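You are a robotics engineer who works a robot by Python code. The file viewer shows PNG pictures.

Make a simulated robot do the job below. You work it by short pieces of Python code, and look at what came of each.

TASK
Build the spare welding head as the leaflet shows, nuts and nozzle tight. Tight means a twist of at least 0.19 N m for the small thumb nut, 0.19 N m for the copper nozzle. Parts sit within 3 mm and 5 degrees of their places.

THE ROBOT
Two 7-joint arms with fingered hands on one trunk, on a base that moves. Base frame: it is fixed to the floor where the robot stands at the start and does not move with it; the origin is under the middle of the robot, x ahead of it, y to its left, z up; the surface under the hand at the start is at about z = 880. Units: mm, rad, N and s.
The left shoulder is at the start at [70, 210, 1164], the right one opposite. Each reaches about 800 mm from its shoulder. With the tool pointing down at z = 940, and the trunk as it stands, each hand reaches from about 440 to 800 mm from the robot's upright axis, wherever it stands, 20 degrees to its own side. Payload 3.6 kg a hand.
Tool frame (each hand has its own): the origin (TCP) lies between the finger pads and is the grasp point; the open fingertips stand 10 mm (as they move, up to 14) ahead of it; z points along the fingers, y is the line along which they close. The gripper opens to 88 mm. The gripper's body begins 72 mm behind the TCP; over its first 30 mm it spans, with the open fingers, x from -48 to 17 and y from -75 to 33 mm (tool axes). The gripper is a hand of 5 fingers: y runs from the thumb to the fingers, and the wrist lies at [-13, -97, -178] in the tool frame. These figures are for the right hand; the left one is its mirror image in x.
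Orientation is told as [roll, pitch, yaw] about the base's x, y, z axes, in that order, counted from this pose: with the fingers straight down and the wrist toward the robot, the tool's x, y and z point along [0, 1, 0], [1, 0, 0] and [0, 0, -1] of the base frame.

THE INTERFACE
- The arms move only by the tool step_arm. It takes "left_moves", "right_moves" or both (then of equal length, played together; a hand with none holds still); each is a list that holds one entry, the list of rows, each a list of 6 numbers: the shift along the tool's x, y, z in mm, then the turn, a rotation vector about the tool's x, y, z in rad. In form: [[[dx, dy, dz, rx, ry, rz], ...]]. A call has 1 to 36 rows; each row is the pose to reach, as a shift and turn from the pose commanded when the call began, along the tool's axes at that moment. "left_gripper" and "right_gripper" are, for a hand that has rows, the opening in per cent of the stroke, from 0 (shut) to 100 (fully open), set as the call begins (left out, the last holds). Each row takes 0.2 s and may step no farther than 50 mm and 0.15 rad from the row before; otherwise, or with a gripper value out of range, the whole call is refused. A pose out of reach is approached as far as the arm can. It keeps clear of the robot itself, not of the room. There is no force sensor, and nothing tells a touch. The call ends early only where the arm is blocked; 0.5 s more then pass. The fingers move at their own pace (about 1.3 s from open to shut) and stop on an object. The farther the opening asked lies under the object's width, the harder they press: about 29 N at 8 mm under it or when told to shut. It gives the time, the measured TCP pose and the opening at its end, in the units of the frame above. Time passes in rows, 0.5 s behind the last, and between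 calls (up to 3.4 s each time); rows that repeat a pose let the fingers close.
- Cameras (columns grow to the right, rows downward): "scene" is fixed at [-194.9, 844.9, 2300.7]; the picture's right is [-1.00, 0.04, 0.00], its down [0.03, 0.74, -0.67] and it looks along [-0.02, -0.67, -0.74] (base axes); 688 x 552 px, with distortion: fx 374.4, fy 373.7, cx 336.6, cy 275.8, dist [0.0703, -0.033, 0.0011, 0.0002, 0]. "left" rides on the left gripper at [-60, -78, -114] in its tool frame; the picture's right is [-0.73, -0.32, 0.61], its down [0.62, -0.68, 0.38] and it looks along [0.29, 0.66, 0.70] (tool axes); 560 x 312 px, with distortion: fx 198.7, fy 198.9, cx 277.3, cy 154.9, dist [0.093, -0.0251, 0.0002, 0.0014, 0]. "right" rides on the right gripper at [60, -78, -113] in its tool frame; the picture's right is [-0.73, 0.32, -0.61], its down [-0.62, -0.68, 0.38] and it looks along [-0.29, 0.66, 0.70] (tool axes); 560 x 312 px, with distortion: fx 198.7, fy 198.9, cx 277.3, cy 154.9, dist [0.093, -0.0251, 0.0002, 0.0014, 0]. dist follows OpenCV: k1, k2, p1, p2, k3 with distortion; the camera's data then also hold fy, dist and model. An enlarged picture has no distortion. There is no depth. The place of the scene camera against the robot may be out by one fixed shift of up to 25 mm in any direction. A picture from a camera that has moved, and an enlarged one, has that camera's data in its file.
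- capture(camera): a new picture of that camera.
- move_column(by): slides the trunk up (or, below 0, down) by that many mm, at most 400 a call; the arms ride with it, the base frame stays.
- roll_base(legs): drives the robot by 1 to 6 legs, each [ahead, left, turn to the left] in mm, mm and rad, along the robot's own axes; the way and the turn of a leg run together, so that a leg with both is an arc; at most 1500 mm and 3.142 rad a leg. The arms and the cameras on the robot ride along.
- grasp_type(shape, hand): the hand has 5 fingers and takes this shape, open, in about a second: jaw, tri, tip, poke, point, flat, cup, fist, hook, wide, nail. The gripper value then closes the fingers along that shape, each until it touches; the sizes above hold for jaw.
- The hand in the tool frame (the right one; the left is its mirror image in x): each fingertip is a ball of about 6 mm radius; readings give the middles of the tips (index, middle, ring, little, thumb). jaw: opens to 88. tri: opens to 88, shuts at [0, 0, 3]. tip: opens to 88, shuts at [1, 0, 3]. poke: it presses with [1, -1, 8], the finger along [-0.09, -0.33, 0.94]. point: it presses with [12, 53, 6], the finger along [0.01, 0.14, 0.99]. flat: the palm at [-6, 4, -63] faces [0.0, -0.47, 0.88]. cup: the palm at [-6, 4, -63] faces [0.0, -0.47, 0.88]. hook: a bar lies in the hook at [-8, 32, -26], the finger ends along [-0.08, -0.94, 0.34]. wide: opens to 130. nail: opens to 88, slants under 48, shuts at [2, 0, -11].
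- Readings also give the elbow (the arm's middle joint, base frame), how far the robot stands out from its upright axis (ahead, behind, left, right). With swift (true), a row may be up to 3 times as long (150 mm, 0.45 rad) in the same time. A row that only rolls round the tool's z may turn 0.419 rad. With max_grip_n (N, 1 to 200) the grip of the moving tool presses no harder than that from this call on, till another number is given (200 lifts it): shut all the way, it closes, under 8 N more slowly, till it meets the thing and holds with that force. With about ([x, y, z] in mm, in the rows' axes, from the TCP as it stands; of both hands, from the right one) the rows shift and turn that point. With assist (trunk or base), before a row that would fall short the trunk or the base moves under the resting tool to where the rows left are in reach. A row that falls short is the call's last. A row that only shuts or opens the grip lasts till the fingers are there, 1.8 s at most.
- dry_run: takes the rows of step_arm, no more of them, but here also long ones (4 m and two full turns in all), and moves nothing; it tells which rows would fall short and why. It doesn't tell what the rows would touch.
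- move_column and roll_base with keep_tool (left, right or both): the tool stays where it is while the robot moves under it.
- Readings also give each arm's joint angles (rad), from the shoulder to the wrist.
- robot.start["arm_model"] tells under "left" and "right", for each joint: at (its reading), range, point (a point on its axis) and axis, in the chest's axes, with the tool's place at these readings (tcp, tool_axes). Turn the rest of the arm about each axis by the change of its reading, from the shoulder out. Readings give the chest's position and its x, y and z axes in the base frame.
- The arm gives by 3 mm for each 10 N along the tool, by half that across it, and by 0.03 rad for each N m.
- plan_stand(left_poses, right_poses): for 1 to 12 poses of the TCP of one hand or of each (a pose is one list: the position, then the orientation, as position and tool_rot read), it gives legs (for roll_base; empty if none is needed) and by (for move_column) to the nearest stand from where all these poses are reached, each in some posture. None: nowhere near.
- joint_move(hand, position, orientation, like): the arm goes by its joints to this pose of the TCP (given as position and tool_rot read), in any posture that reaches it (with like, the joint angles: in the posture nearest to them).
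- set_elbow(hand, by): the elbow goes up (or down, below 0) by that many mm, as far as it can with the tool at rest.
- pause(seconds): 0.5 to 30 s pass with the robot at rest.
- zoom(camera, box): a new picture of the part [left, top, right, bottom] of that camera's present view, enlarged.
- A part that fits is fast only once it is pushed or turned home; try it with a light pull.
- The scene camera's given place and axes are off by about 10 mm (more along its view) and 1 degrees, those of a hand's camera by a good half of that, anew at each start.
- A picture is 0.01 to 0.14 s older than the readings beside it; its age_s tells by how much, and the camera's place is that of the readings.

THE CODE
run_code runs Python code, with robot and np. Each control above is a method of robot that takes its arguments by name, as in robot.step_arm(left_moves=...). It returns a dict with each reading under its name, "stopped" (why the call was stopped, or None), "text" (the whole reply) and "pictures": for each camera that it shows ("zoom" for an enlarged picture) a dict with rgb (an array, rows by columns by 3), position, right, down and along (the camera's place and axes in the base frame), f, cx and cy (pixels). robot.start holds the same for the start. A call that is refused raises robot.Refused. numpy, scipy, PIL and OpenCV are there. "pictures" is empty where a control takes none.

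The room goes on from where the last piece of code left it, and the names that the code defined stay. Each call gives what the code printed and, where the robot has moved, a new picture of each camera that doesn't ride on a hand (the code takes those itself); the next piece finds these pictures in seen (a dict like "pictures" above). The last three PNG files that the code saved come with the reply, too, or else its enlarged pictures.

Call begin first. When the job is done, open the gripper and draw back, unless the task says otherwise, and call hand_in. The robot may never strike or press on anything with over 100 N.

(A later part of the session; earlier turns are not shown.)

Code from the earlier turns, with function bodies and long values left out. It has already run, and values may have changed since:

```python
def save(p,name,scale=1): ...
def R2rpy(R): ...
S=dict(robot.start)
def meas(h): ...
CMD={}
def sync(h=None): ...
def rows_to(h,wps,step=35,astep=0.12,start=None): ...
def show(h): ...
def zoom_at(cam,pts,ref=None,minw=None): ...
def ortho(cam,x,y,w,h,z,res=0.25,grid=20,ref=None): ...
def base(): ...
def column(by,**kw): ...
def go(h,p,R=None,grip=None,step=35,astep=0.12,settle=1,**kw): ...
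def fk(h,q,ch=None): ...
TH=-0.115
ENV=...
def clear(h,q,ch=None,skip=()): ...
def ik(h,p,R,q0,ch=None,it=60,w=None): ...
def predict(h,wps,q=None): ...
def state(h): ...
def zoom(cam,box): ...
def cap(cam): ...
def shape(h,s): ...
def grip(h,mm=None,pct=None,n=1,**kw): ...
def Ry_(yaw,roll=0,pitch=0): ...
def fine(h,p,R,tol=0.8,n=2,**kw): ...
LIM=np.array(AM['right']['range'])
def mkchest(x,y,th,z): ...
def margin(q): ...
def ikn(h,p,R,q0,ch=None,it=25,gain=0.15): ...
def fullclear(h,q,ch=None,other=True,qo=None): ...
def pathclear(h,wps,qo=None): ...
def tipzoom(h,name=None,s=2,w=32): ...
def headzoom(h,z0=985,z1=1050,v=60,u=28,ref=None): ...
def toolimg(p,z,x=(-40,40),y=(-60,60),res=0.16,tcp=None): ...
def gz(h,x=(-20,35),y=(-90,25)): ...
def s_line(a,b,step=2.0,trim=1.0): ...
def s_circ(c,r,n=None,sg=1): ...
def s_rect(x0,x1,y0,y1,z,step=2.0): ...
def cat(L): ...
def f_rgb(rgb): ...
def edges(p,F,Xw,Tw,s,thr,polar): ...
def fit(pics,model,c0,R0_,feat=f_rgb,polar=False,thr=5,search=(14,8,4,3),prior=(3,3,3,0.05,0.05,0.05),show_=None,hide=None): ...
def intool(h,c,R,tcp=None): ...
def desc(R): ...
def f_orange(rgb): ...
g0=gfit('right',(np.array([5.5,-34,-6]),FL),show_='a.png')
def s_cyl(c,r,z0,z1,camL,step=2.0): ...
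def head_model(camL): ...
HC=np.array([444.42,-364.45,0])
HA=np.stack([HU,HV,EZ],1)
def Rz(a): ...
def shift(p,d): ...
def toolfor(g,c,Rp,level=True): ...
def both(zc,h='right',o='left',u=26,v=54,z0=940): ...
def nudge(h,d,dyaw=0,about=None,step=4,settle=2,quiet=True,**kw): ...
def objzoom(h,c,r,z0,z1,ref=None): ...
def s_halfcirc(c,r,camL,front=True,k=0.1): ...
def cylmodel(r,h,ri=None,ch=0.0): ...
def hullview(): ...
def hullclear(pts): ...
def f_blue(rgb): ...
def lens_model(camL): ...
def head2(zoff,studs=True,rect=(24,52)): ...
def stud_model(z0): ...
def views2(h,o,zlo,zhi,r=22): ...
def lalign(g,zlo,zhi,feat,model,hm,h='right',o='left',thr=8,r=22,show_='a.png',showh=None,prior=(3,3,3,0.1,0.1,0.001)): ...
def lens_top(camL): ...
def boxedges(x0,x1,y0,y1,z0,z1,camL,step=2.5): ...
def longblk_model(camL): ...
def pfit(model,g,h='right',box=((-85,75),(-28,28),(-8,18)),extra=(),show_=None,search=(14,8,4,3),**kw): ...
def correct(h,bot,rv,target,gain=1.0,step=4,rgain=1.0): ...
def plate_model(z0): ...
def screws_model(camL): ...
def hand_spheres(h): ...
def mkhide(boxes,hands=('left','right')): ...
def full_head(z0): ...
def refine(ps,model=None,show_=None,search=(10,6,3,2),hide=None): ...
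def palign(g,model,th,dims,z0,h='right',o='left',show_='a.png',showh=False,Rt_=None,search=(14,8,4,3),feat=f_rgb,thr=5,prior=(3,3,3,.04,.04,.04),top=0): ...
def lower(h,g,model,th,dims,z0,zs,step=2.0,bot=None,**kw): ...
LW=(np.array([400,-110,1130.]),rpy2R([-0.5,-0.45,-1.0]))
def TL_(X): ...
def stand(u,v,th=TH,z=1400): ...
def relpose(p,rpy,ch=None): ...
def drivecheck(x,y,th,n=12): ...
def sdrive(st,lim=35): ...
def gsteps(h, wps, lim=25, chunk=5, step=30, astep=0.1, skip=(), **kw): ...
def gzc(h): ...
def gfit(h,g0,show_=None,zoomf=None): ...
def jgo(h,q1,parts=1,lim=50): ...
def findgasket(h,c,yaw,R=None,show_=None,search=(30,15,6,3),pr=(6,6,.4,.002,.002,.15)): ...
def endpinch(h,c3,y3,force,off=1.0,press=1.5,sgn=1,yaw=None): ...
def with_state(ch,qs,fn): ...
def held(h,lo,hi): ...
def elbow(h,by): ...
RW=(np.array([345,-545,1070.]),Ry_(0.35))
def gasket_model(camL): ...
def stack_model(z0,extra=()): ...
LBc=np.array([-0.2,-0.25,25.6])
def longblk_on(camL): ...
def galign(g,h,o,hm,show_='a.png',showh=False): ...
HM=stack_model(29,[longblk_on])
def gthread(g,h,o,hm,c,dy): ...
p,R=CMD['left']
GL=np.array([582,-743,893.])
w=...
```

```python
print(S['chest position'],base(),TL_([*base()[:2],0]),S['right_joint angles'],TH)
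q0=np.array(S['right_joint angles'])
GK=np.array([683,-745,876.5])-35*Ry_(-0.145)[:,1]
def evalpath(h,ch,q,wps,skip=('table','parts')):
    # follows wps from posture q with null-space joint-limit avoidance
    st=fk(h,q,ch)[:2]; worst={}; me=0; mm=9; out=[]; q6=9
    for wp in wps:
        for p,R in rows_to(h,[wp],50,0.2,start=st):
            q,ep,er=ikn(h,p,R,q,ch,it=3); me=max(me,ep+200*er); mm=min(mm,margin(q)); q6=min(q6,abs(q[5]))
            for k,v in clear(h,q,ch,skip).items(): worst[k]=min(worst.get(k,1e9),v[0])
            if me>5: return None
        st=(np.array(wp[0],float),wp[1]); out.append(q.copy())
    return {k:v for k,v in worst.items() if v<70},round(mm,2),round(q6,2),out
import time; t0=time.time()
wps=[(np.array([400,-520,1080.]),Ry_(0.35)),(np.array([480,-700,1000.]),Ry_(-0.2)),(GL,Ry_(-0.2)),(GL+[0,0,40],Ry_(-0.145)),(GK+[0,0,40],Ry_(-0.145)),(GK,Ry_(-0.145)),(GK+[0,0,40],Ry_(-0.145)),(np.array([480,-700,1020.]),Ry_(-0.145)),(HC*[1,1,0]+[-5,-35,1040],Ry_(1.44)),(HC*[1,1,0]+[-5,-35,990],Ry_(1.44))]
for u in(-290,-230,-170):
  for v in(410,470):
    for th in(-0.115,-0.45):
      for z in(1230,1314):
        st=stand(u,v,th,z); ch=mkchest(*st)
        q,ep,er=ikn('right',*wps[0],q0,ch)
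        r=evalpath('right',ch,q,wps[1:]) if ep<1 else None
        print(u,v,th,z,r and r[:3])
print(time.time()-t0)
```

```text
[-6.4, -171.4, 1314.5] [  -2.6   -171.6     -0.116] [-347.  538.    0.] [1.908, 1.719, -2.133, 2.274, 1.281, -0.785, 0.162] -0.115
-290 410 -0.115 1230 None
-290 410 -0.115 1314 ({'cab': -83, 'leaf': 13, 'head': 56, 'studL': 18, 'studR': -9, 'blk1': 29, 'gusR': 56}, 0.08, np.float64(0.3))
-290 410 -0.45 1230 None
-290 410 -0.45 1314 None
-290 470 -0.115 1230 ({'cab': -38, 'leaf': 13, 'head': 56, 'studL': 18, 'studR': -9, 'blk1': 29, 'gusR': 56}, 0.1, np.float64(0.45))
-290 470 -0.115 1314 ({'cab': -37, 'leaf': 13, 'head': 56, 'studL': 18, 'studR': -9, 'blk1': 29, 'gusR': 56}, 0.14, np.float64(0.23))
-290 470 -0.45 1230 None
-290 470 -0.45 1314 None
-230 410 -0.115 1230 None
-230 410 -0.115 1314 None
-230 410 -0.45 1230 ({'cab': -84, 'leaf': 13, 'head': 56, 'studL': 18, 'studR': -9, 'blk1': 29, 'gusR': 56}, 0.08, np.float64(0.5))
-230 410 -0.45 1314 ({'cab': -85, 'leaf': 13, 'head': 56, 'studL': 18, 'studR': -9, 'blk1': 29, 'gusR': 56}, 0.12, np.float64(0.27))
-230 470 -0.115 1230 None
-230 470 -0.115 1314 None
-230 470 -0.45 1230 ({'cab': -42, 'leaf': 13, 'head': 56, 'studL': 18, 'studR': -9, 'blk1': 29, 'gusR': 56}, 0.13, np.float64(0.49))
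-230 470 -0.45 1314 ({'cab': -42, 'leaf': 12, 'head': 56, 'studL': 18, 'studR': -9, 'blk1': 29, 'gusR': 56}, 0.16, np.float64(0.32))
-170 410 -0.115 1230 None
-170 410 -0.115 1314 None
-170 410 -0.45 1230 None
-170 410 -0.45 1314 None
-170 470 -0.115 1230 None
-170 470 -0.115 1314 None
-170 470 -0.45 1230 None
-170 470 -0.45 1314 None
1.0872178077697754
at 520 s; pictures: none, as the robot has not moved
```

```python
def selfmotion(h,p,R,q,ch,n=40,st=0.08):
    out=[q.copy()]
    for sg in(-1,1):
        qq=q.copy(); prev=None
        for i in range(n):
            pp,RR,pts,axs=fk(h,qq,ch); J=np.vstack([np.cross(axs,pp-pts).T/300,axs.T]); nv=np.linalg.svd(J)[2][-1]
            if prev is None: nv=nv*sg
            elif nv@prev<0: nv=-nv
            prev=nv; q2,ep,er=ik(h,p,R,np.clip(qq+st*nv,LIM[:,0],LIM[:,1]),ch,it=6)
            if ep>0.5 or er>0.005 or margin(q2)<0.02: break
            qq=q2; out=[qq]+out if sg<0 else out+[qq]
    return out
for u in(-340,-280,-220):
  for v in(500,560,620):
    for th in(-0.115,-0.4):
      for z in(1200,1314):
        ch=mkchest(*stand(u,v,th,z)); row=[]
        for p,R in[(GL,Ry_(-0.2)),(GK,Ry_(-0.145))]:
            q,ep,er=ikn('right',p,R,q0,ch)
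            if ep>1: row.append(None); continue
            c=clear('right',q,ch)['cab']; row.append((c,round(margin(q),2),q.round(1).tolist()))
        if row[0]: print(u,v,th,z,row)
```

```text
-340 500 -0.115 1200 [((29, 'palm'), 0.51, [1.5, 0.9, -2.1, 1.0, 1.8, -0.5, 0.2]), None]
-340 500 -0.115 1314 [((29, 'palm'), 0.51, [1.2, 0.7, -1.9, 0.5, 2.1, -0.4, -0.3]), None]
-340 560 -0.115 1200 [((29, 'palm'), 0.62, [1.4, 0.9, -1.9, 0.7, 2.1, -0.6, -0.3]), None]
-280 500 -0.115 1200 [((4, 'upper'), 0.47, [1.6, 1.2, -2.1, 1.3, 1.4, -0.5, 0.5]), ((35, 'fore'), 0.53, [1.5, 0.9, -2.0, 0.9, 1.9, -0.5, 0.0])]
-280 500 -0.115 1314 [((29, 'palm'), 0.41, [1.3, 1.0, -2.2, 1.1, 1.6, -0.2, 0.4]), ((35, 'fore'), 0.16, [1.1, 0.5, -1.6, 0.2, 2.2, -0.5, -0.7])]
-280 500 -0.4 1200 [((29, 'palm'), 0.52, [1.5, 0.6, -2.0, 1.0, 1.7, -0.5, 0.2]), None]
-280 500 -0.4 1314 [((29, 'palm'), 0.57, [1.2, 0.5, -2.0, 0.6, 2.0, -0.4, -0.2]), None]
-280 560 -0.115 1200 [((29, 'palm'), 0.48, [1.6, 1.1, -2.1, 1.1, 1.8, -0.5, 0.0]), ((35, 'fore'), 0.52, [1.4, 0.8, -1.9, 0.6, 2.2, -0.6, -0.5])]
-280 560 -0.115 1314 [((29, 'palm'), 0.69, [1.2, 0.9, -1.9, 0.8, 2.2, -0.3, -0.4]), None]
-280 560 -0.4 1200 [((29, 'palm'), 0.61, [1.5, 0.6, -2.0, 0.7, 2.0, -0.6, -0.2]), None]
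-280 620 -0.115 1200 [((29, 'palm'), 0.57, [1.5, 1.1, -2.0, 0.8, 2.2, -0.6, -0.5]), None]
-220 500 -0.115 1200 [((-20, 'upper'), 0.45, [1.7, 1.4, -2.1, 1.6, 1.2, -0.5, 0.6]), ((11, 'upper'), 0.46, [1.6, 1.1, -2.1, 1.3, 1.5, -0.5, 0.4])]
-220 500 -0.115 1314 [((3, 'upper'), 0.4, [1.4, 1.2, -2.2, 1.4, 0.9, -0.2, 1.0]), ((35, 'fore'), 0.04, [1.5, 0.8, -2.5, 1.0, -0.2, 0.1, 2.4])]
-220 500 -0.4 1200 [((-5, 'upper'), 0.48, [1.6, 0.9, -2.1, 1.4, 1.4, -0.5, 0.5]), ((35, 'fore'), 0.53, [1.5, 0.6, -2.0, 1.0, 1.8, -0.5, 0.1])]
-220 500 -0.4 1314 [((25, 'upper'), 0.42, [1.4, 0.7, -2.1, 1.1, 1.4, -0.3, 0.5]), ((35, 'fore'), 0.35, [1.2, 0.3, -1.8, 0.4, 2.1, -0.5, -0.5])]
-220 560 -0.115 1200 [((29, 'palm'), 0.46, [1.7, 1.4, -2.1, 1.4, 1.5, -0.5, 0.2]), ((35, 'fore'), 0.5, [1.5, 1.1, -2.1, 1.1, 1.9, -0.5, -0.1])]
-220 560 -0.115 1314 [((29, 'palm'), 0.48, [1.3, 1.2, -2.1, 1.1, 1.8, -0.2, -0.0]), ((35, 'fore'), 0.63, [1.1, 0.9, -1.7, 0.7, 2.2, -0.4, -0.6])]
-220 560 -0.4 1200 [((29, 'palm'), 0.5, [1.6, 0.9, -2.1, 1.2, 1.7, -0.5, 0.1]), ((35, 'fore'), 0.6, [1.4, 0.6, -1.9, 0.6, 2.1, -0.6, -0.4])]
-220 560 -0.4 1314 [((29, 'palm'), 0.6, [1.3, 0.7, -2.0, 0.8, 2.0, -0.3, -0.2]), None]
-220 620 -0.115 1200 [((29, 'palm'), 0.47, [1.6, 1.3, -2.1, 1.1, 2.0, -0.5, -0.3]), ((35, 'fore'), 0.57, [1.4, 1.0, -1.9, 0.7, 2.3, -0.6, -0.6])]
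-220 620 -0.115 1314 [((29, 'palm'), 0.5, [1.0, 1.1, -1.7, 0.8, 2.4, -0.4, -0.7]), None]
-220 620 -0.4 1200 [((29, 'palm'), 0.62, [1.5, 0.8, -2.0, 0.8, 2.1, -0.6, -0.4]), None]
at 520 s; pictures: none, as the robot has not moved
```

```python
print({k:v for k,v in S.items() if 'out' in k or 'base' in k})
for st in[stand(-280,545,-0.115,1220),stand(-270,550,-0.115,1240),stand(-280,540,-0.115,1200)]:
    ch=mkchest(*st); q,ep,er=ikn('right',*RW,q0,ch); print(np.round(st),ep,q.round(2),clear('right',q,ch)['cab'])
    for w in([(np.array([480,-700,1000.]),Ry_(-0.25)),(GL,Ry_(-0.25))],[(np.array([480,-700,1000.]),Ry_(-0.145)),(GK+[0,0,30],Ry_(-0.145)),(GK,Ry_(-0.145))],[(HC*[1,1,0]+[0,0,1050],Ry_(0.72)),(HC*[1,1,0]+[0,0,975],Ry_(0.72))],[(HC*[1,1,0]+[-5,-35,1050],Ry_(1.44)),(HC*[1,1,0]+[-5,-35,995],Ry_(1.44))]):
        r=evalpath('right',ch,q,w); print('    ',r and (r[:3],r[3][-1].round(2)))
    ql,ep,er=ikn('left',*LW,np.array(S['left_joint angles']),ch); print('  left',ep,ql.round(2),{k:round(v) for k,v in fullclear('left',ql,ch,other=False).items() if v<100})
z=zoom('scene',[130,250,360,450]); save(z,'a.png',1.3)
```

```text
{'stands out': [460.0, 267.0, 565.0, 586.0], "right joints allow a turn about the tool's z of": [1.047, -1.92], "left joints allow a turn about the tool's z of": [1.745, 0.0]}
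[  65. -172.   -0. 1220.] 0.009423146624665342 [ 1.87  1.99 -1.68  2.47  1.61 -1.12  0.02] (111, 'fore')
     (({'cab': 29, 'leaf': 37}, 0.15, np.float64(0.47)), array([ 1.48,  1.14, -1.98,  1.16,  1.57, -0.47,  0.25]))
     (({'cab': 29, 'leaf': 13, 'gusR': 56}, 0.16, np.float64(0.57)), array([ 1.3 ,  0.82, -1.77,  0.6 ,  2.04, -0.58, -0.37]))
     (({'cab': 29, 'head': 41, 'studL': 4, 'studR': -6, 'blk1': 14}, 0.01, np.float64(0.77)), array([ 1.61,  1.18, -1.88,  2.35,  1.08, -0.77,  0.51]))
     (({'cab': 29, 'head': 61, 'studL': 19, 'studR': -5, 'blk1': 34}, 0.08, np.float64(0.91)), array([ 1.68,  1.2 , -1.86,  2.09,  2.  , -0.91, -0.87]))
  left 0.023707165732122306 [ 1.2   1.46 -1.17  2.5   2.12 -0.51 -0.11] {'torso': 80}
[  75. -168.   -0. 1240.] 0.06661773401537215 [ 1.85  2.05 -1.73  2.48  1.58 -1.08 -0.03] (117, 'fore')
     (({'cab': 30, 'leaf': 37}, 0.14, np.float64(0.4)), array([ 1.47,  1.14, -2.04,  1.16,  1.62, -0.4 ,  0.23]))
     (({'cab': 32, 'leaf': 13, 'gusR': 56}, 0.15, np.float64(0.5)), array([ 1.26,  0.82, -1.79,  0.59,  2.11, -0.54, -0.43]))
     (({'cab': 31, 'head': 41, 'studL': 4, 'studR': -6, 'blk1': 14}, 0.0, np.float64(0.73)), array([ 1.59,  1.2 , -1.94,  2.37,  0.99, -0.73,  0.55]))
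     (({'cab': 31, 'head': 61, 'studL': 19, 'studR': -5, 'blk1': 34}, 0.06, np.float64(0.86)), array([ 1.67,  1.22, -1.92,  2.11,  1.98, -0.86, -0.9 ]))
  left 4.179607381202491 [ 1.15  1.45 -1.21  2.51  2.08 -0.46 -0.15] {'torso': 74}
[  64. -177.   -0. 1200.] 0.01844482492644967 [ 1.86  1.96 -1.59  2.47  1.67 -1.17  0.06] (107, 'fore')
     (({'cab': 25, 'leaf': 37}, 0.15, np.float64(0.55)), array([ 1.48,  1.18, -1.89,  1.22,  1.49, -0.55,  0.29]))
     (({'cab': 25, 'leaf': 13, 'gusR': 56}, 0.15, np.float64(0.6)), array([ 1.34,  0.87, -1.74,  0.71,  1.9 , -0.6 , -0.25]))
     (({'cab': 24, 'head': 41, 'studL': 4, 'studR': -6, 'blk1': 14}, 0.01, np.float64(0.84)), array([ 1.59,  1.18, -1.79,  2.37,  1.14, -0.84,  0.5 ]))
     (({'cab': 25, 'head': 61, 'studL': 19, 'studR': -5, 'blk1': 34}, 0.08, np.float64(0.97)), array([ 1.66,  1.2 , -1.77,  2.1 ,  2.  , -0.97, -0.82]))
  left 0.0660874179321983 [ 1.24  1.47 -1.13  2.49  2.18 -0.56 -0.1 ] {'torso': 83}
at 520 s; pictures: a.png
```

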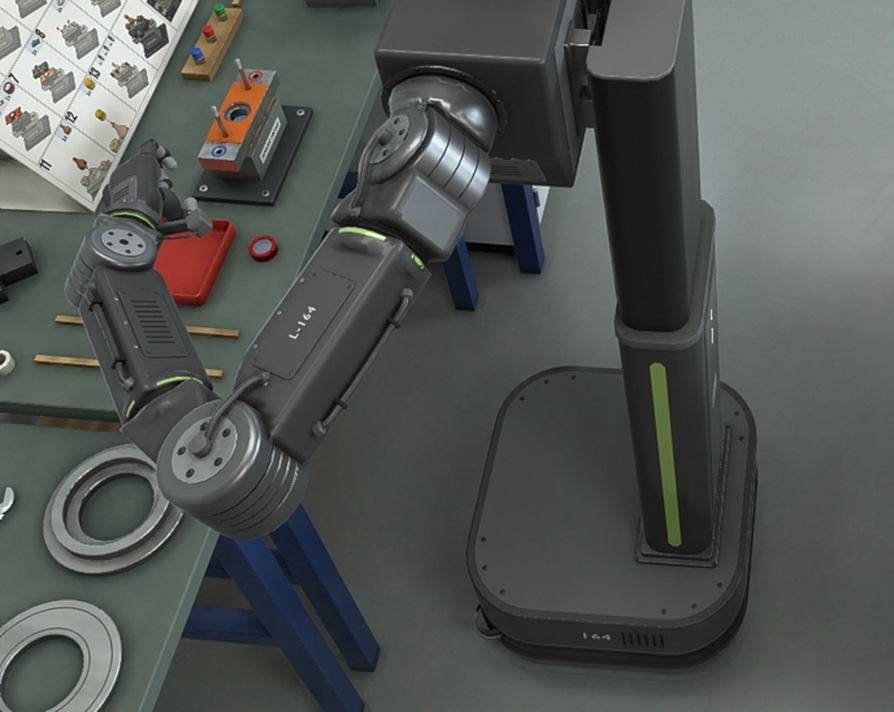

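```python
b=base()
for st in[(b[0],b[1],b[2],1220),(b[0],b[1],b[2],1250),stand(-325,540,-0.115,1240)]:
    ch=mkchest(*st); q,ep,er=ikn('right',*RW,q0,ch); print(np.round(st),ep,q.round(2),clear('right',q,ch)['cab'])
    for w in([(np.array([480,-700,1000.]),Ry_(-0.25)),(GL,Ry_(-0.25))],[(HC*[1,1,0]+[0,0,1060],Ry_(0.72)),(HC*[1,1,0]+[0,0,975],Ry_(0.72))]):
        r=evalpath('right',ch,q,w); print('    ',r and (r[:3],r[3][-1].round(2)))
    ql,ep,er=ikn('left',*LW,np.array(S['left_joint angles']),ch); print('  left',ep,ql.round(2),{k:round(v) for k,v in fullclear('left',ql,ch,other=False).items() if v<100})
```

```text
[  -3. -172.   -0. 1220.] 0.005912751464980816 [ 1.99  1.74 -1.85  2.3   1.54 -1.08  0.11] (101, 'fore')
     (({'cab': 30, 'leaf': 37}, 0.33, np.float64(0.54)), array([ 1.38,  0.85, -1.87,  0.7 ,  1.9 , -0.55, -0.09]))
     (({'cab': 49, 'head': 41, 'studL': 4, 'studR': -6, 'blk1': 14}, 0.21, np.float64(0.67)), array([ 1.72,  1.  , -1.98,  2.1 ,  1.26, -0.67,  0.39]))
  left 0.001961483663681116 [ 1.21  1.3  -1.16  2.25  2.18 -0.61 -0.22] {}
[  -3. -172.   -0. 1250.] 0.0052471596672261835 [ 1.95  1.75 -1.92  2.3   1.47 -0.99  0.11] (101, 'fore')
     (({'cab': 30, 'leaf': 37}, 0.33, np.float64(0.48)), array([ 1.29,  0.79, -1.82,  0.57,  1.99, -0.53, -0.21]))
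     (({'cab': 49, 'head': 41, 'studL': 4, 'studR': -6, 'blk1': 14}, 0.21, np.float64(0.61)), array([ 1.67,  0.98, -2.03,  2.07,  1.16, -0.61,  0.44]))
  left 0.00016254687849395557 [ 1.14  1.3  -1.19  2.24  2.18 -0.57 -0.3 ] {}
[  20. -172.   -0. 1240.] 0.012205767546131431 [ 1.95  1.83 -1.86  2.36  1.5  -1.05  0.09] (104, 'fore')
     (({'cab': 30, 'leaf': 37}, 0.27, np.float64(0.47)), array([ 1.38,  0.93, -1.93,  0.84,  1.85, -0.47, -0.01]))
     (({'cab': 41, 'head': 41, 'studL': 4, 'studR': -6, 'blk1': 14}, 0.14, np.float64(0.65)), array([ 1.67,  1.04, -2.01,  2.16,  1.12, -0.65,  0.48]))
  left 0.0009527198410583701 [ 1.16  1.35 -1.19  2.33  2.16 -0.54 -0.24] {}
at 520 s; pictures: none, as the robot has not moved
```

```python
column(-80,keep_tool='both'); state('right'); state('left')
shape('right','tri'); grip('right',48,max_grip_n=200)
ok=gsteps('right',[(np.array([420,-600,1040.]),Ry_(0.0)),(np.array([520,-715,985.]),Ry_(-0.25))],lim=22,chunk=4)
r=cap('right'); save(r,'a.png',2)
z=objzoom('right',GL,30,880,895,r); save(z,'b.png',1.5)
```

```text
chest [-5.2, -171.7, 1233.9] None
right q [2.065, 1.738, -1.969, 2.302, 1.489, -1.045, 0.129] elbow [-15.5, -692.2, 1210.0] {'table': (198, 'fing'), 'cab': (103, 'fore'), 'wall': (507, 'fing'), 'leaf': (278, 'fing'), 'head': (185, 'fing'), 'tray': (318, 'fing'), 'parts': (153, 'fing'), 'studL': (214, 'fing'), 'studR': (139, 'fing'), 'blk1': (148, 'fing'), 'gusL': (314, 'fing'), 'gusR': (245, 'fing')}
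left q [1.211, 1.307, -1.201, 2.244, 2.197, -0.592, -0.269] elbow [222.1, 303.0, 1204.7] {'table': (259, 'fing'), 'cab': (670, 'fing'), 'wall': (511, 'fing'), 'leaf': (328, 'fing'), 'head': (277, 'fing'), 'tray': (234, 'fing'), 'parts': (464, 'fing'), 'studL': (231, 'fing'), 'studR': (303, 'fing'), 'blk1': (240, 'fing'), 'gusL': (334, 'fing'), 'gusR': (526, 'fing')}
right tri None 83.5 [[8.0, 50.7, 2.5], [-6.4, 49.1, 4.2], [-21.4, -6.0, -42.4], [-30.1, -9.5, -47.3], [0.1, -49.8, 0.9]]
right opening 47.1 [[6.8, 30.4, 3.9], [-8.5, 28.8, 3.9], [-0.1, -29.7, 2.9]]
right t 528.6 pos [ 519.3 -716.8  982.9] rpy [ 0.003  0.003 -0.249] open 47.1 err [-0.7 -1.8 -2.1] [0.004 0.002 0.001]
   [1.721, 1.199, -2.035, 1.36, 1.442, -0.656, 0.415] {'cab': (44, 'fore'), 'parts': (68, 'fing')}
at 529 s; pictures: scene, a.png, b.png
```

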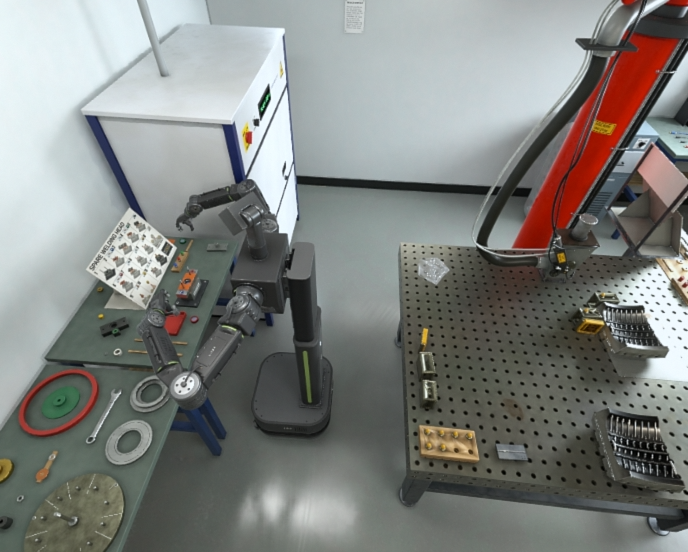

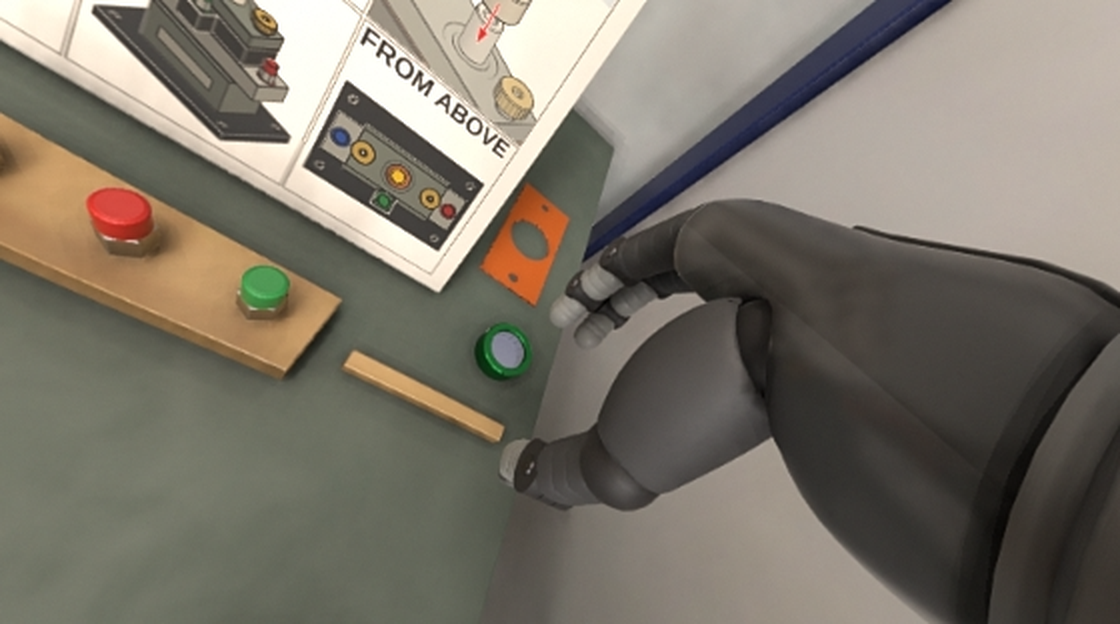

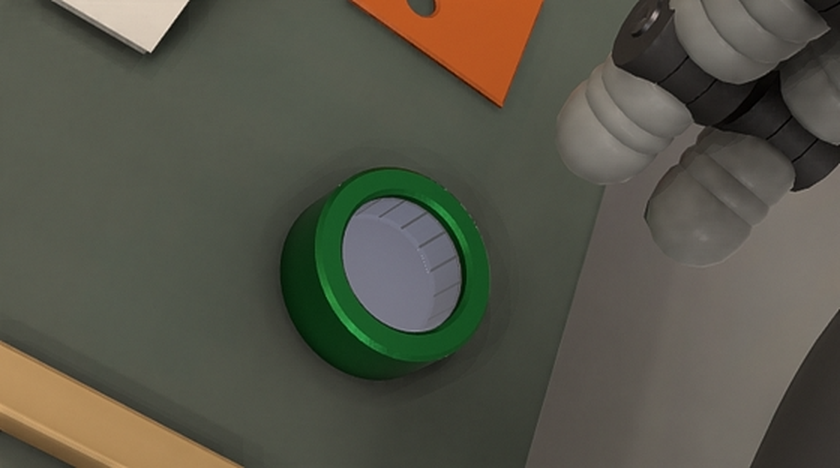

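```python
def f_green(im):
    im=im.astype(float); return (120*(im[...,1]-0.5*(im[...,0]+im[...,2]))/(im.sum(2)/3+25))[...,None]
c,Rp,info=fit([z],lens_model,[582,-743,879.8],np.eye(3),f_green,False,8,search=(24,12,6,3),prior=(6,6,0.3,.001,.001,.001),show_='a.png')
print(c,info); GLc=c
im,p=ortho('right',600,-740,160,260,882,res=0.3,ref=r); im.save('b.png') if hasattr(im,'save') else print(type(im))
```

```text
[ 582.452 -743.654  879.802] [(28, 13)]
at 529 s; pictures: a.png, b.png
```

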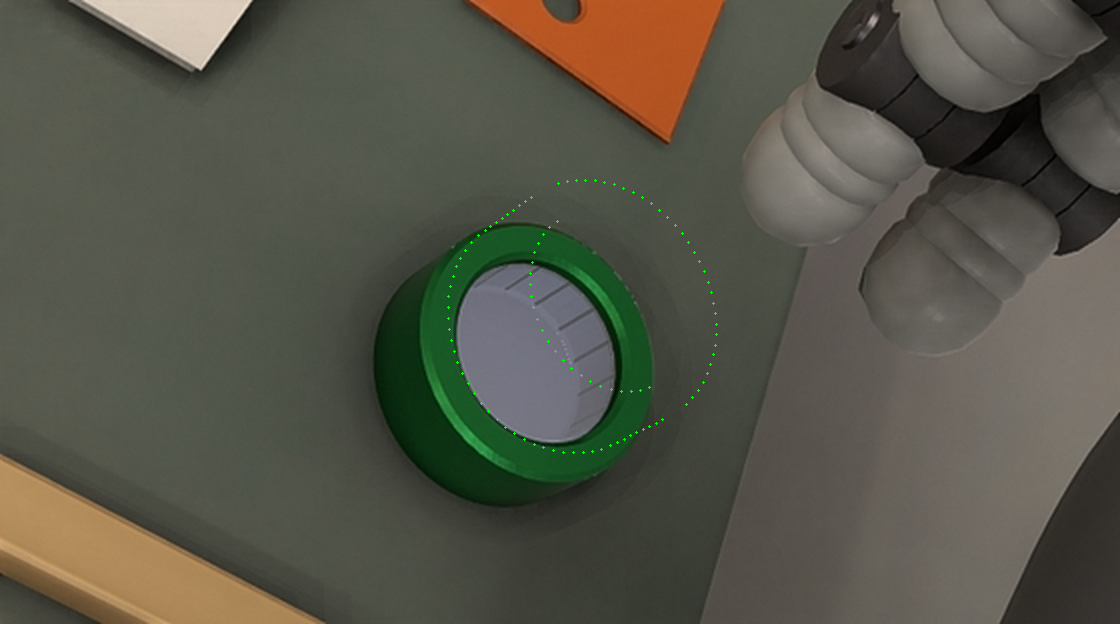

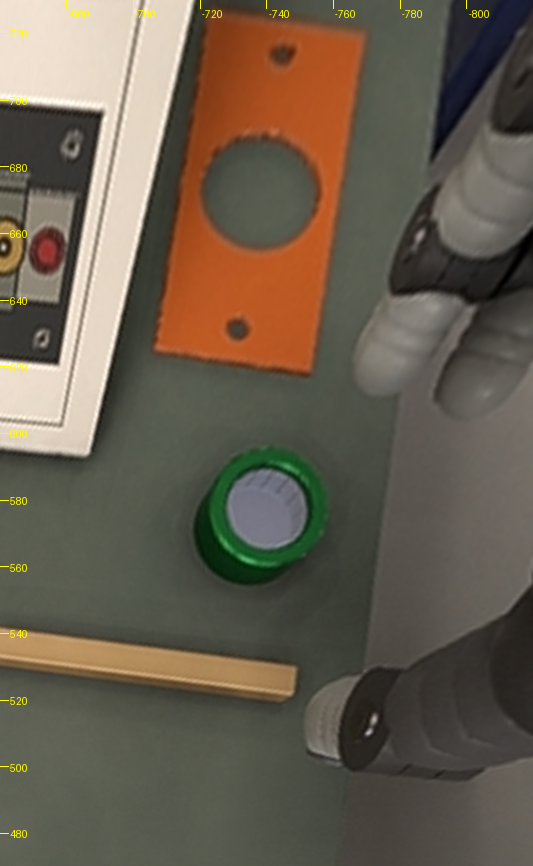

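```python
c,Rp,info=fit([z],lens_model,[571.5,-735,879.8],np.eye(3),f_green,False,8,search=(24,12,6,3),prior=(6,6,0.3,.001,.001,.001)); print(c,info); GLc=c
R=Ry_(-0.25); sx=1
pt=np.r_[GLc[:2],892.4]-0*R[:,0]
gsteps('right',[(pt+[-5,0,45],R)],lim=20,skip=('parts','table'))
grip('right',45)
fine('right',pt+[0,0,24],R,n=1,step=15)
z=objzoom('right',GLc,30,880,905)
c,Rp,info=fit([z],lens_model,GLc,np.eye(3),f_green,False,8,search=(24,12,6,3),prior=(6,6,0.3,.001,.001,.001),show_='a.png',hide=mkhide([],('right',))); print(c,info); state('right')
```

```text
[ 571.915 -735.643  879.564] [(98, 89)]
right t 529.9 pos [ 566.5 -735.8  934.2] rpy [ 0.001  0.006 -0.247] open 47.1 err [-0.4 -0.2 -3.2] [0.002 0.006 0.003]
   [1.494, 0.97, -1.937, 0.939, 1.728, -0.559, 0.113] {'table': (64, 'fing'), 'cab': (37, 'palm'), 'leaf': (42, 'fing'), 'parts': (19, 'fing')}
right opening 44.0 [[6.3, 27.9, 2.8], [-7.7, 27.7, 3.9], [0.1, -27.8, 1.4]]
right at [ 572.9 -735.8  917.7] off [ 1.  -0.2  1.3] [ 0.001 -0.005 -0.009] open 43.9
[ 572.938 -736.164  879.231] [(88, 83)]
right q [1.435, 0.93, -1.908, 0.871, 1.751, -0.529, 0.089] elbow [210.5, -642.8, 1200.7] {'table': (46, 'fing'), 'cab': (38, 'palm'), 'wall': (262, 'fing'), 'leaf': (35, 'fing'), 'head': (230, 'cam'), 'tray': (374, 'cam'), 'parts': (1, 'fing'), 'studL': (307, 'cam'), 'studR': (228, 'cam'), 'blk1': (199, 'cam'), 'gusL': (304, 'cam'), 'gusR': (109, 'cam')}
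at 532 s; pictures: scene, a.png
```

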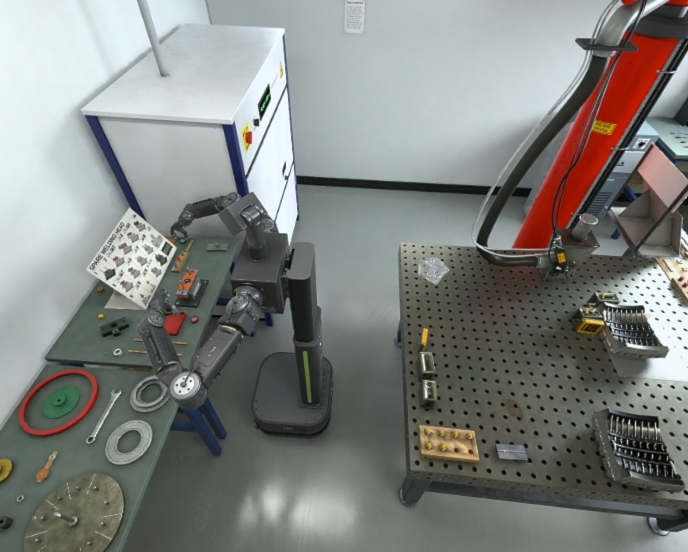

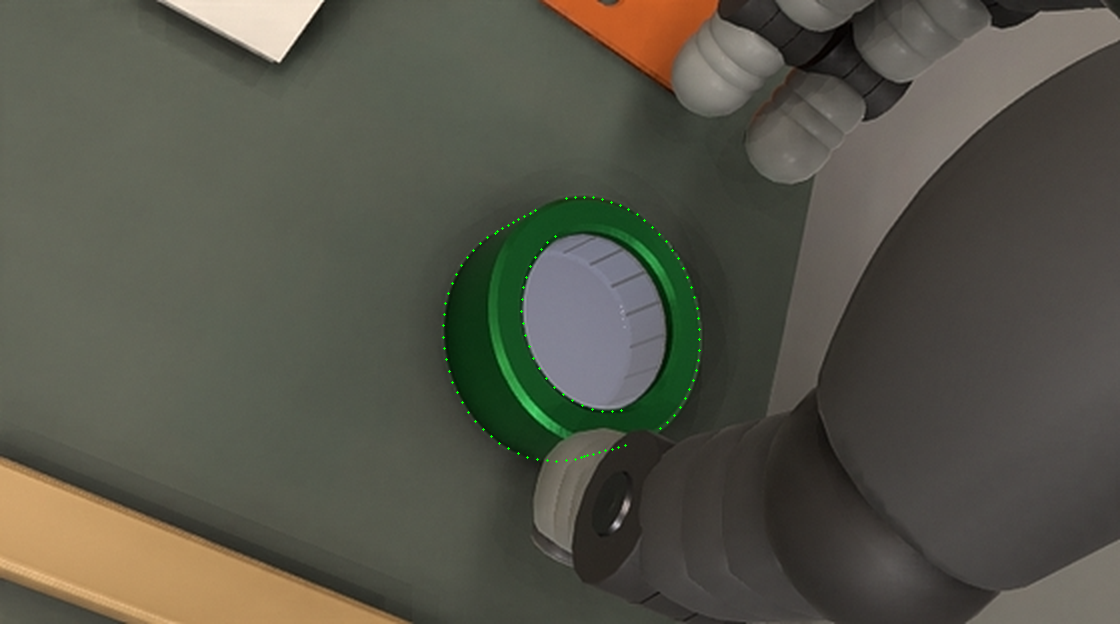

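```python
pt=np.r_[572.6,-736.0,892.2]+0.4*R[:,0]
fine('right',pt+[0,0,8],R,n=1,step=8)
fine('right',pt,R,n=1,step=4)
grip('right',pct=0,n=4,max_grip_n=6)
held('right',28,37)
nudge('right',[0,0,4],step=2,settle=0); nudge('right',[-3,2,45],step=10)
held('right',28,37)
g0=(np.array([-0.4,0,12.4]),np.diag([1.,-1,-1]))
def lfit(g,feat,h='right',show_='a.png',model=lens_model):
    p,R=meas(h); z=zoom_at(h,[p+R@np.array([a,b,c]) for a in(-22,22) for b in(-26,26) for c in(-6,16)]); t,R=z['tcp']
    c,Rp,info=fit([z],model,t+R@g[0],R@g[1],feat,False,8,search=(16,8,4,3),prior=(2,2,1.5,.1,.1,.001),show_=show_,hide=mkhide([],(h,)))
    a,b=intool(h,c,Rp,z['tcp']); print('t',S['t'],'in hand',a.round(2),'tilt',Rp[:2,2].round(3),info,S[h+'_opening']); return a,b
g=lfit(g0,f_green)
```

```text
right at [ 572.8 -736.2  900.4] off [ 0.1 -0.6  0.2] [-0.002 -0.003  0.008] open 43.9
right at [ 573.2 -736.9  892.2] off [ 0.5 -1.3  0. ] [ 0.002  0.007 -0.001] open 43.9
right opening 28.5 [[7.1, 18.2, 3.3], [-8.1, 19.5, 3.3], [0.0, -23.2, 2.1]]
  opening 28.5 t 537.6
  opening 26.6 t 540.2
Traceback (most recent call last):
  File "code129", line 7, in <module>
    held('right',28,37)
    ~~~~^^^^^^^^^^^^^^^
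  File "code109", line 3, in held
    o=S[h+'_opening']; print('  opening',o,'t',S['t']); assert lo<o<hi,'lost it'
                                                               ^^^^^^^
AssertionError: lost it
at 540 s; pictures: scene
```

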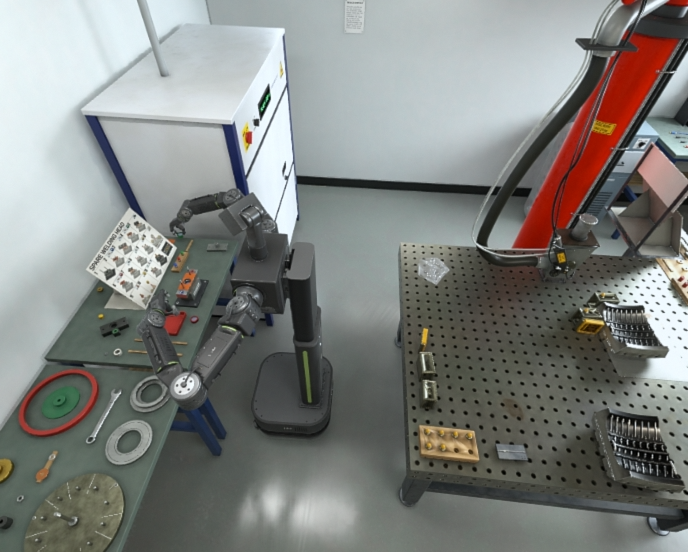

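```python
g0=(np.array([-0.4,0,12.4]),np.diag([1.,-1,-1]))
def lfit(g,feat,h='right',show_='a.png',model=lens_model):
    p,R=meas(h); z=zoom_at(h,[p+R@np.array([a,b,c]) for a in(-22,22) for b in(-26,26) for c in(-6,16)]); t,R=z['tcp']
    c,Rp,info=fit([z],model,t+R@g[0],R@g[1],feat,False,8,search=(16,8,4,3),prior=(2,2,1.5,.1,.1,.001),show_=show_,hide=mkhide([],(h,)))
    a,b=intool(h,c,Rp,z['tcp']); print('t',S['t'],'in hand',a.round(2),'tilt',Rp[:2,2].round(3),info,S[h+'_opening']); return a,b
g=lfit(g0,f_green); print(S['right_fingertips'])
```

```text
t 540.2 in hand [ 0.56  0.02 12.88] tilt [-0.025  0.004] [(53, 48)] 26.6
[[7.1, 18.2, 3.3], [-8.0, 18.6, 3.8], [-20.5, -4.2, -54.8], [-30.6, -4.7, -57.3], [-0.3, -22.2, 2.8]]
at 540 s; pictures: a.png
```

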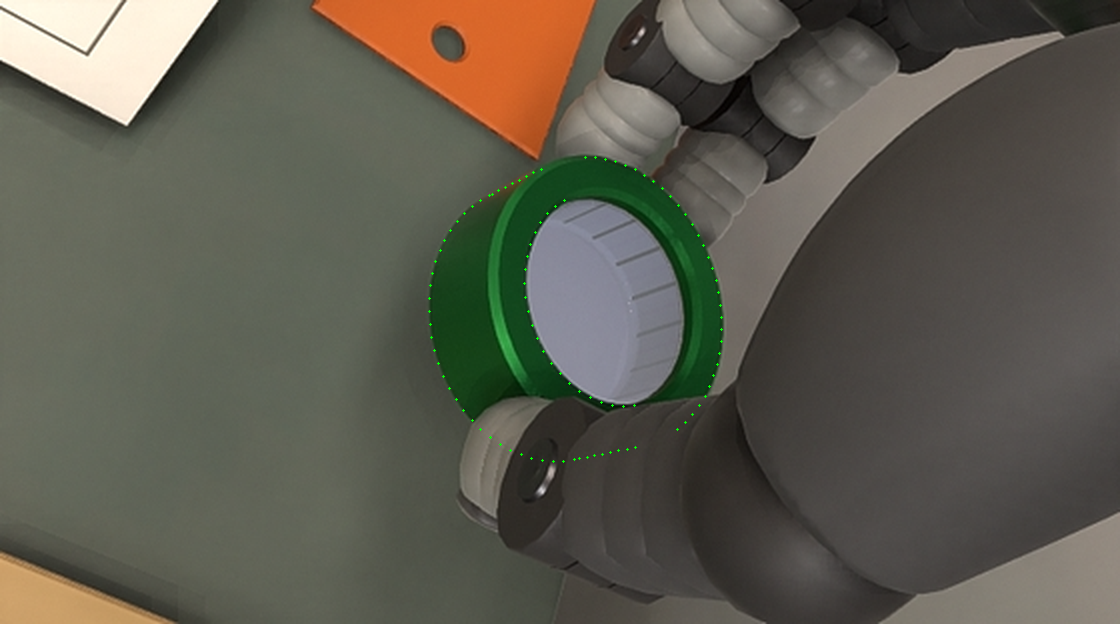

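```python
Rl=Ry_(0.72); pl=np.r_[HC[:2],1050]-Rl@(g[0]*[1,1,0])
ok=gsteps('right',[(np.array([530,-715,990.]),Ry_(-0.2)),(np.array([450,-560,1055.]),Ry_(0.3)),(pl,Rl)],lim=15,chunk=8,step=38,astep=0.12,skip=('parts',))
held('right',24,37)
g=lfit(g,f_green,show_=None)
pl=np.r_[HC[:2],1000]-Rl@(g[0]*[1,1,0])
go('right',pl+[0,0,20],Rl,step=15,quiet=True)
c,Rp,g2=lalign(g,1000,1025,f_green,lens_model,HM,showh=True)
```

```text
right t 544.3 pos [ 447.  -364.9 1049.6] rpy [-0.001  0.01   0.715] open 26.7 err [ 2.2 -0.  -0.4] [-0.007  0.007 -0.005]
   [1.82, 1.014, -1.897, 2.107, 1.429, -0.792, 0.33] {'cab': (65, 'upper'), 'studL': (42, 'fing'), 'studR': (55, 'fing')}
  opening 26.7 t 544.3
t 544.3 in hand [-0.03 -0.56 13.05] tilt [-0.003 -0.026] [(52, 48)] 26.7
  cam shift [-0.31 -0.46 -0.25] [(558, 411)]
  cam shift [ 1.4  -2.02 -3.39] [(505, 392)]
bottom centre [   2.23   -1.81 1008.74] tilt [ 0.009 -0.005] [(78, 72), (88, 59)]
at 545 s; pictures: scene, b.png, c.png, a.png
```

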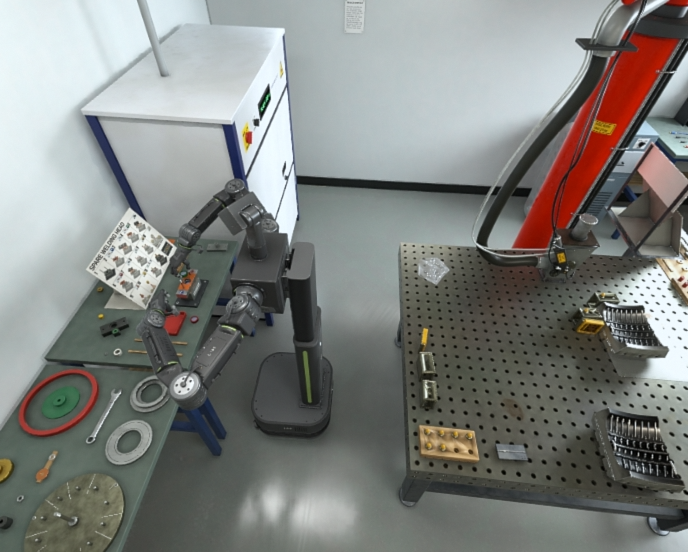

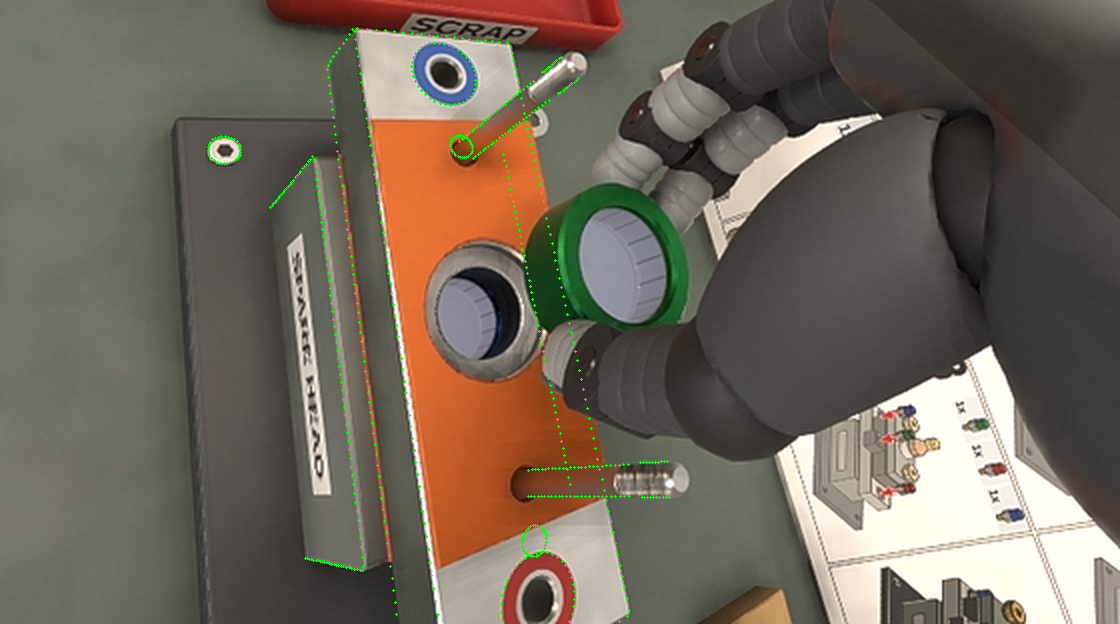

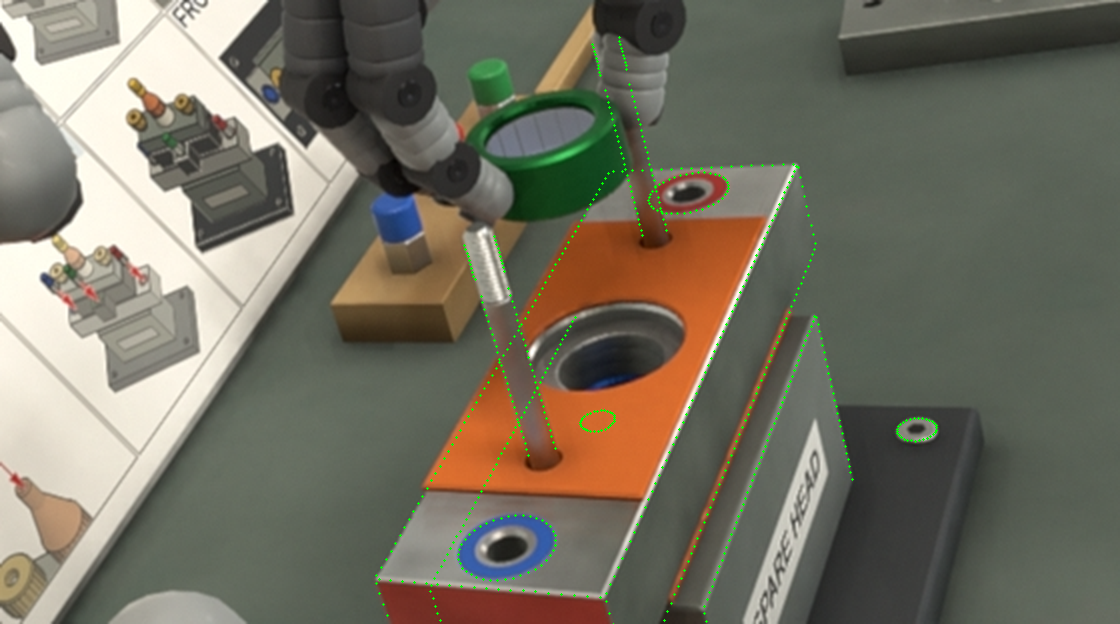

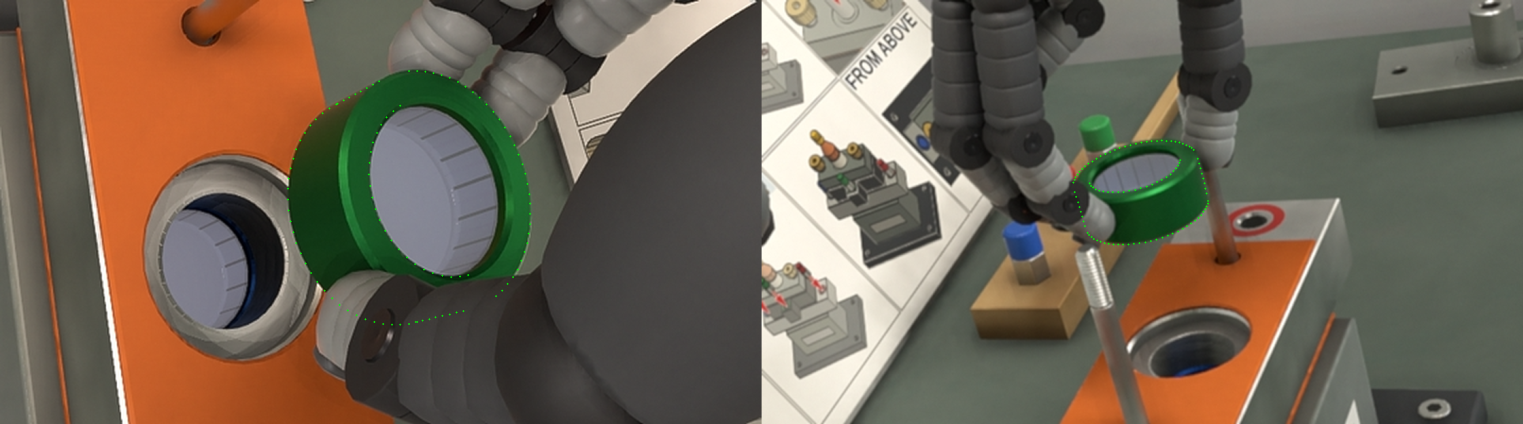

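```python
print(LBc-HC)
tg=LBc.copy()
nudge('right',np.r_[(tg-c)[:2],985-c[2]],step=8)
c,Rp,g2=lalign(g,978,1000,f_green,lens_model,HM,show_=None)
nudge('right',np.r_[0.8*(tg-c)[:2],971-c[2]],step=5)
c,Rp,g2=lalign(g,965,988,f_green,lens_model,HM); print(S['right_opening'],g2[0])
```

```text
[-444.62  364.2    25.6 ]
  cam shift [ 0.13 -0.11 -0.77] [(157, 117)]
  cam shift [ 1.36 -2.13 -3.46] [(483, 351)]
Traceback (most recent call last):
  File "code132", line 4, in <module>
    c,Rp,g2=lalign(g,978,1000,f_green,lens_model,HM,show_=None)
            ~~~~~~^^^^^^^^^^^^^^^^^^^^^^^^^^^^^^^^^^^^^^^^^^^^^
  File "code69", line 30, in lalign
    c,Rp,info=fit([shift(a,dh),shift(b,do)],model,tt+dh+Rt@g[0],Rt@g[1],feat,False,thr,search=(24,12,6,3),prior=prior,show_=show_)
              ~~~^^^^^^^^^^^^^^^^^^^^^^^^^^^^^^^^^^^^^^^^^^^^^^^^^^^^^^^^^^^^^^^^^^^^^^^^^^^^^^^^^^^^^^^^^^^^^^^^^^^^^^^^^^^^^^^^^
  File "code56", line 42, in fit
    x=least_squares(res,x,x_scale=[1,1,1,.02,.02,.02]).x
      ~~~~~~~~~~~~~^^^^^^^^^^^^^^^^^^^^^^^^^^^^^^^^^^^
  File "code56", line 39, in res
    c,R=pose(x); r=np.concatenate([((proj(p,c+X@R.T)-e)*n).sum(1) for p,X,e,n in D if len(X)])
                   ~~~~~~~~~~~~~~^^^^^^^^^^^^^^^^^^^^^^^^^^^^^^^^^^^^^^^^^^^^^^^^^^^^^^^^^^^^^
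ValueError: need at least one array to concatenate
at 552 s; pictures: scene, 1001_zoom.png, 1002_zoom.png, 1003_zoom.png
```

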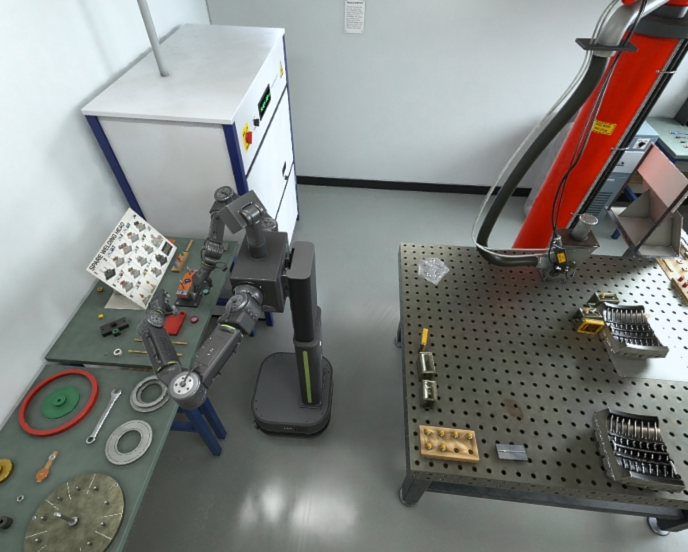

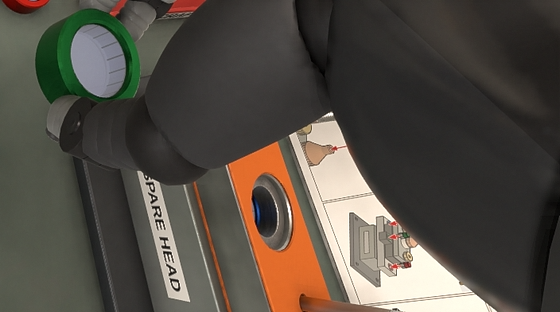

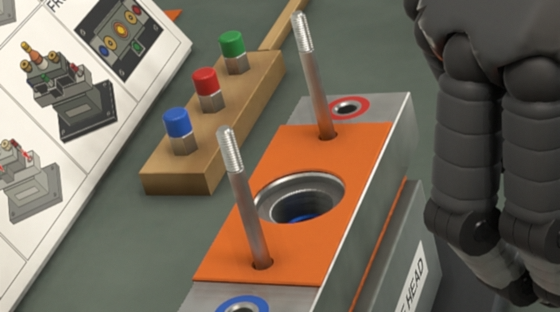

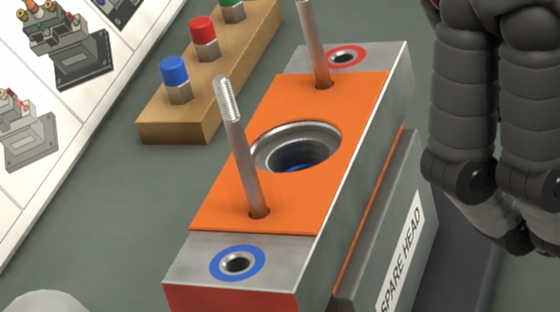

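```python
print(S['text'][:1500] if 'text' in S else '')
print(CMD['right'][0]); print(meas('right')[0],R2rpy(meas('right')[1])); state('right'); print(S['chest position'],base(),S['right_opening'])
sync()
g=lfit(g,f_green,show_='a.png')
save(cap('left'),'b.png',2)
```

```text
t: 551.5
left_position: [400.8, -110.6, 1131.8]
left_tool_rot: [-0.495, -0.452, -1.001]
left_opening: 36.2
left_shape: nail
left_fingertips: [[-0.9, 23.9, -9.3], [7.0, -3.1, -40.1], [21.1, -6.0, -46.4], [31.3, -7.0, -51.6], [-0.1, -24.9, -10.9]]
left_joint angles: [1.166, 1.307, -1.197, 2.244, 2.19, -0.572, -0.302]
left_elbow: [219.0, 304.2, 1215.0]
right_position: [331.6, -262.8, 1013.2]
right_tool_rot: [0.0, 0.008, 0.717]
right_opening: 27.6
right_shape: tri
right_fingertips: [[7.1, 18.2, 3.3], [-8.1, 17.7, 3.6], [-20.9, -3.7, -55.0], [-30.8, -5.5, -59.2], [0.7, -21.7, 2.0]]
right_joint angles: [1.611, 0.834, -1.857, 2.515, 0.819, -1.025, 1.065]
right_elbow: [238.6, -623.1, 1250.5]
right hand out of reach, approached as far as the arm can: row 1 (row 1: joint 4 at its end (1 is at the shoulder); short by 6.0 mm and 0.0 rad)
right joints allow a turn about the tool's z of: [0.0, -3.665]
trunk travel left (down, up): [-779.0, 161.0]
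robot x, y, heading: [-2.6, -171.6, -0.116]
stands out: [460.0, 267.0, 569.0, 487.0]
chest position: [-5.4, -171.8, 1247.2]
chest axes: [[0.9933, -0.1153, -0.0022], [0.1153, 0.9933, -0.0005], [0.0023, 0.0002, 1.0]]
[ -2.028   1.949 996.255]
[ 331.6 -262.8 1013.2] [-0.     0.008  0.717]
right q [1.611, 0.834, -1.857, 2.515, 0.819, -1.025, 1.065] elbow [238.6, -623.1, 1250.5] {'table': (142, 'fing'), 'cab': (103, 'upper'), 'wall': (562, 'fing'), 'leaf': (288, 'fing'), 'head': (109, 'fing'), 'tray': (129, 'fing'), 'parts': (250, 'palm'), 'studL': (83, 'fing'), 'studR': (136, 'fing'), 'blk1': (85, 'fing'), 'gusL': (287, 'fing'), 'gusR': (385, 'upper')}
[-5.4, -171.8, 1247.2] [  -2.6   -171.6     -0.116] 27.6
t 551.5 in hand [-0.88 -1.36 14.76] tilt [ 0.004 -0.024] [(46, 42)] 27.6
at 552 s; pictures: a.png, b.png
```

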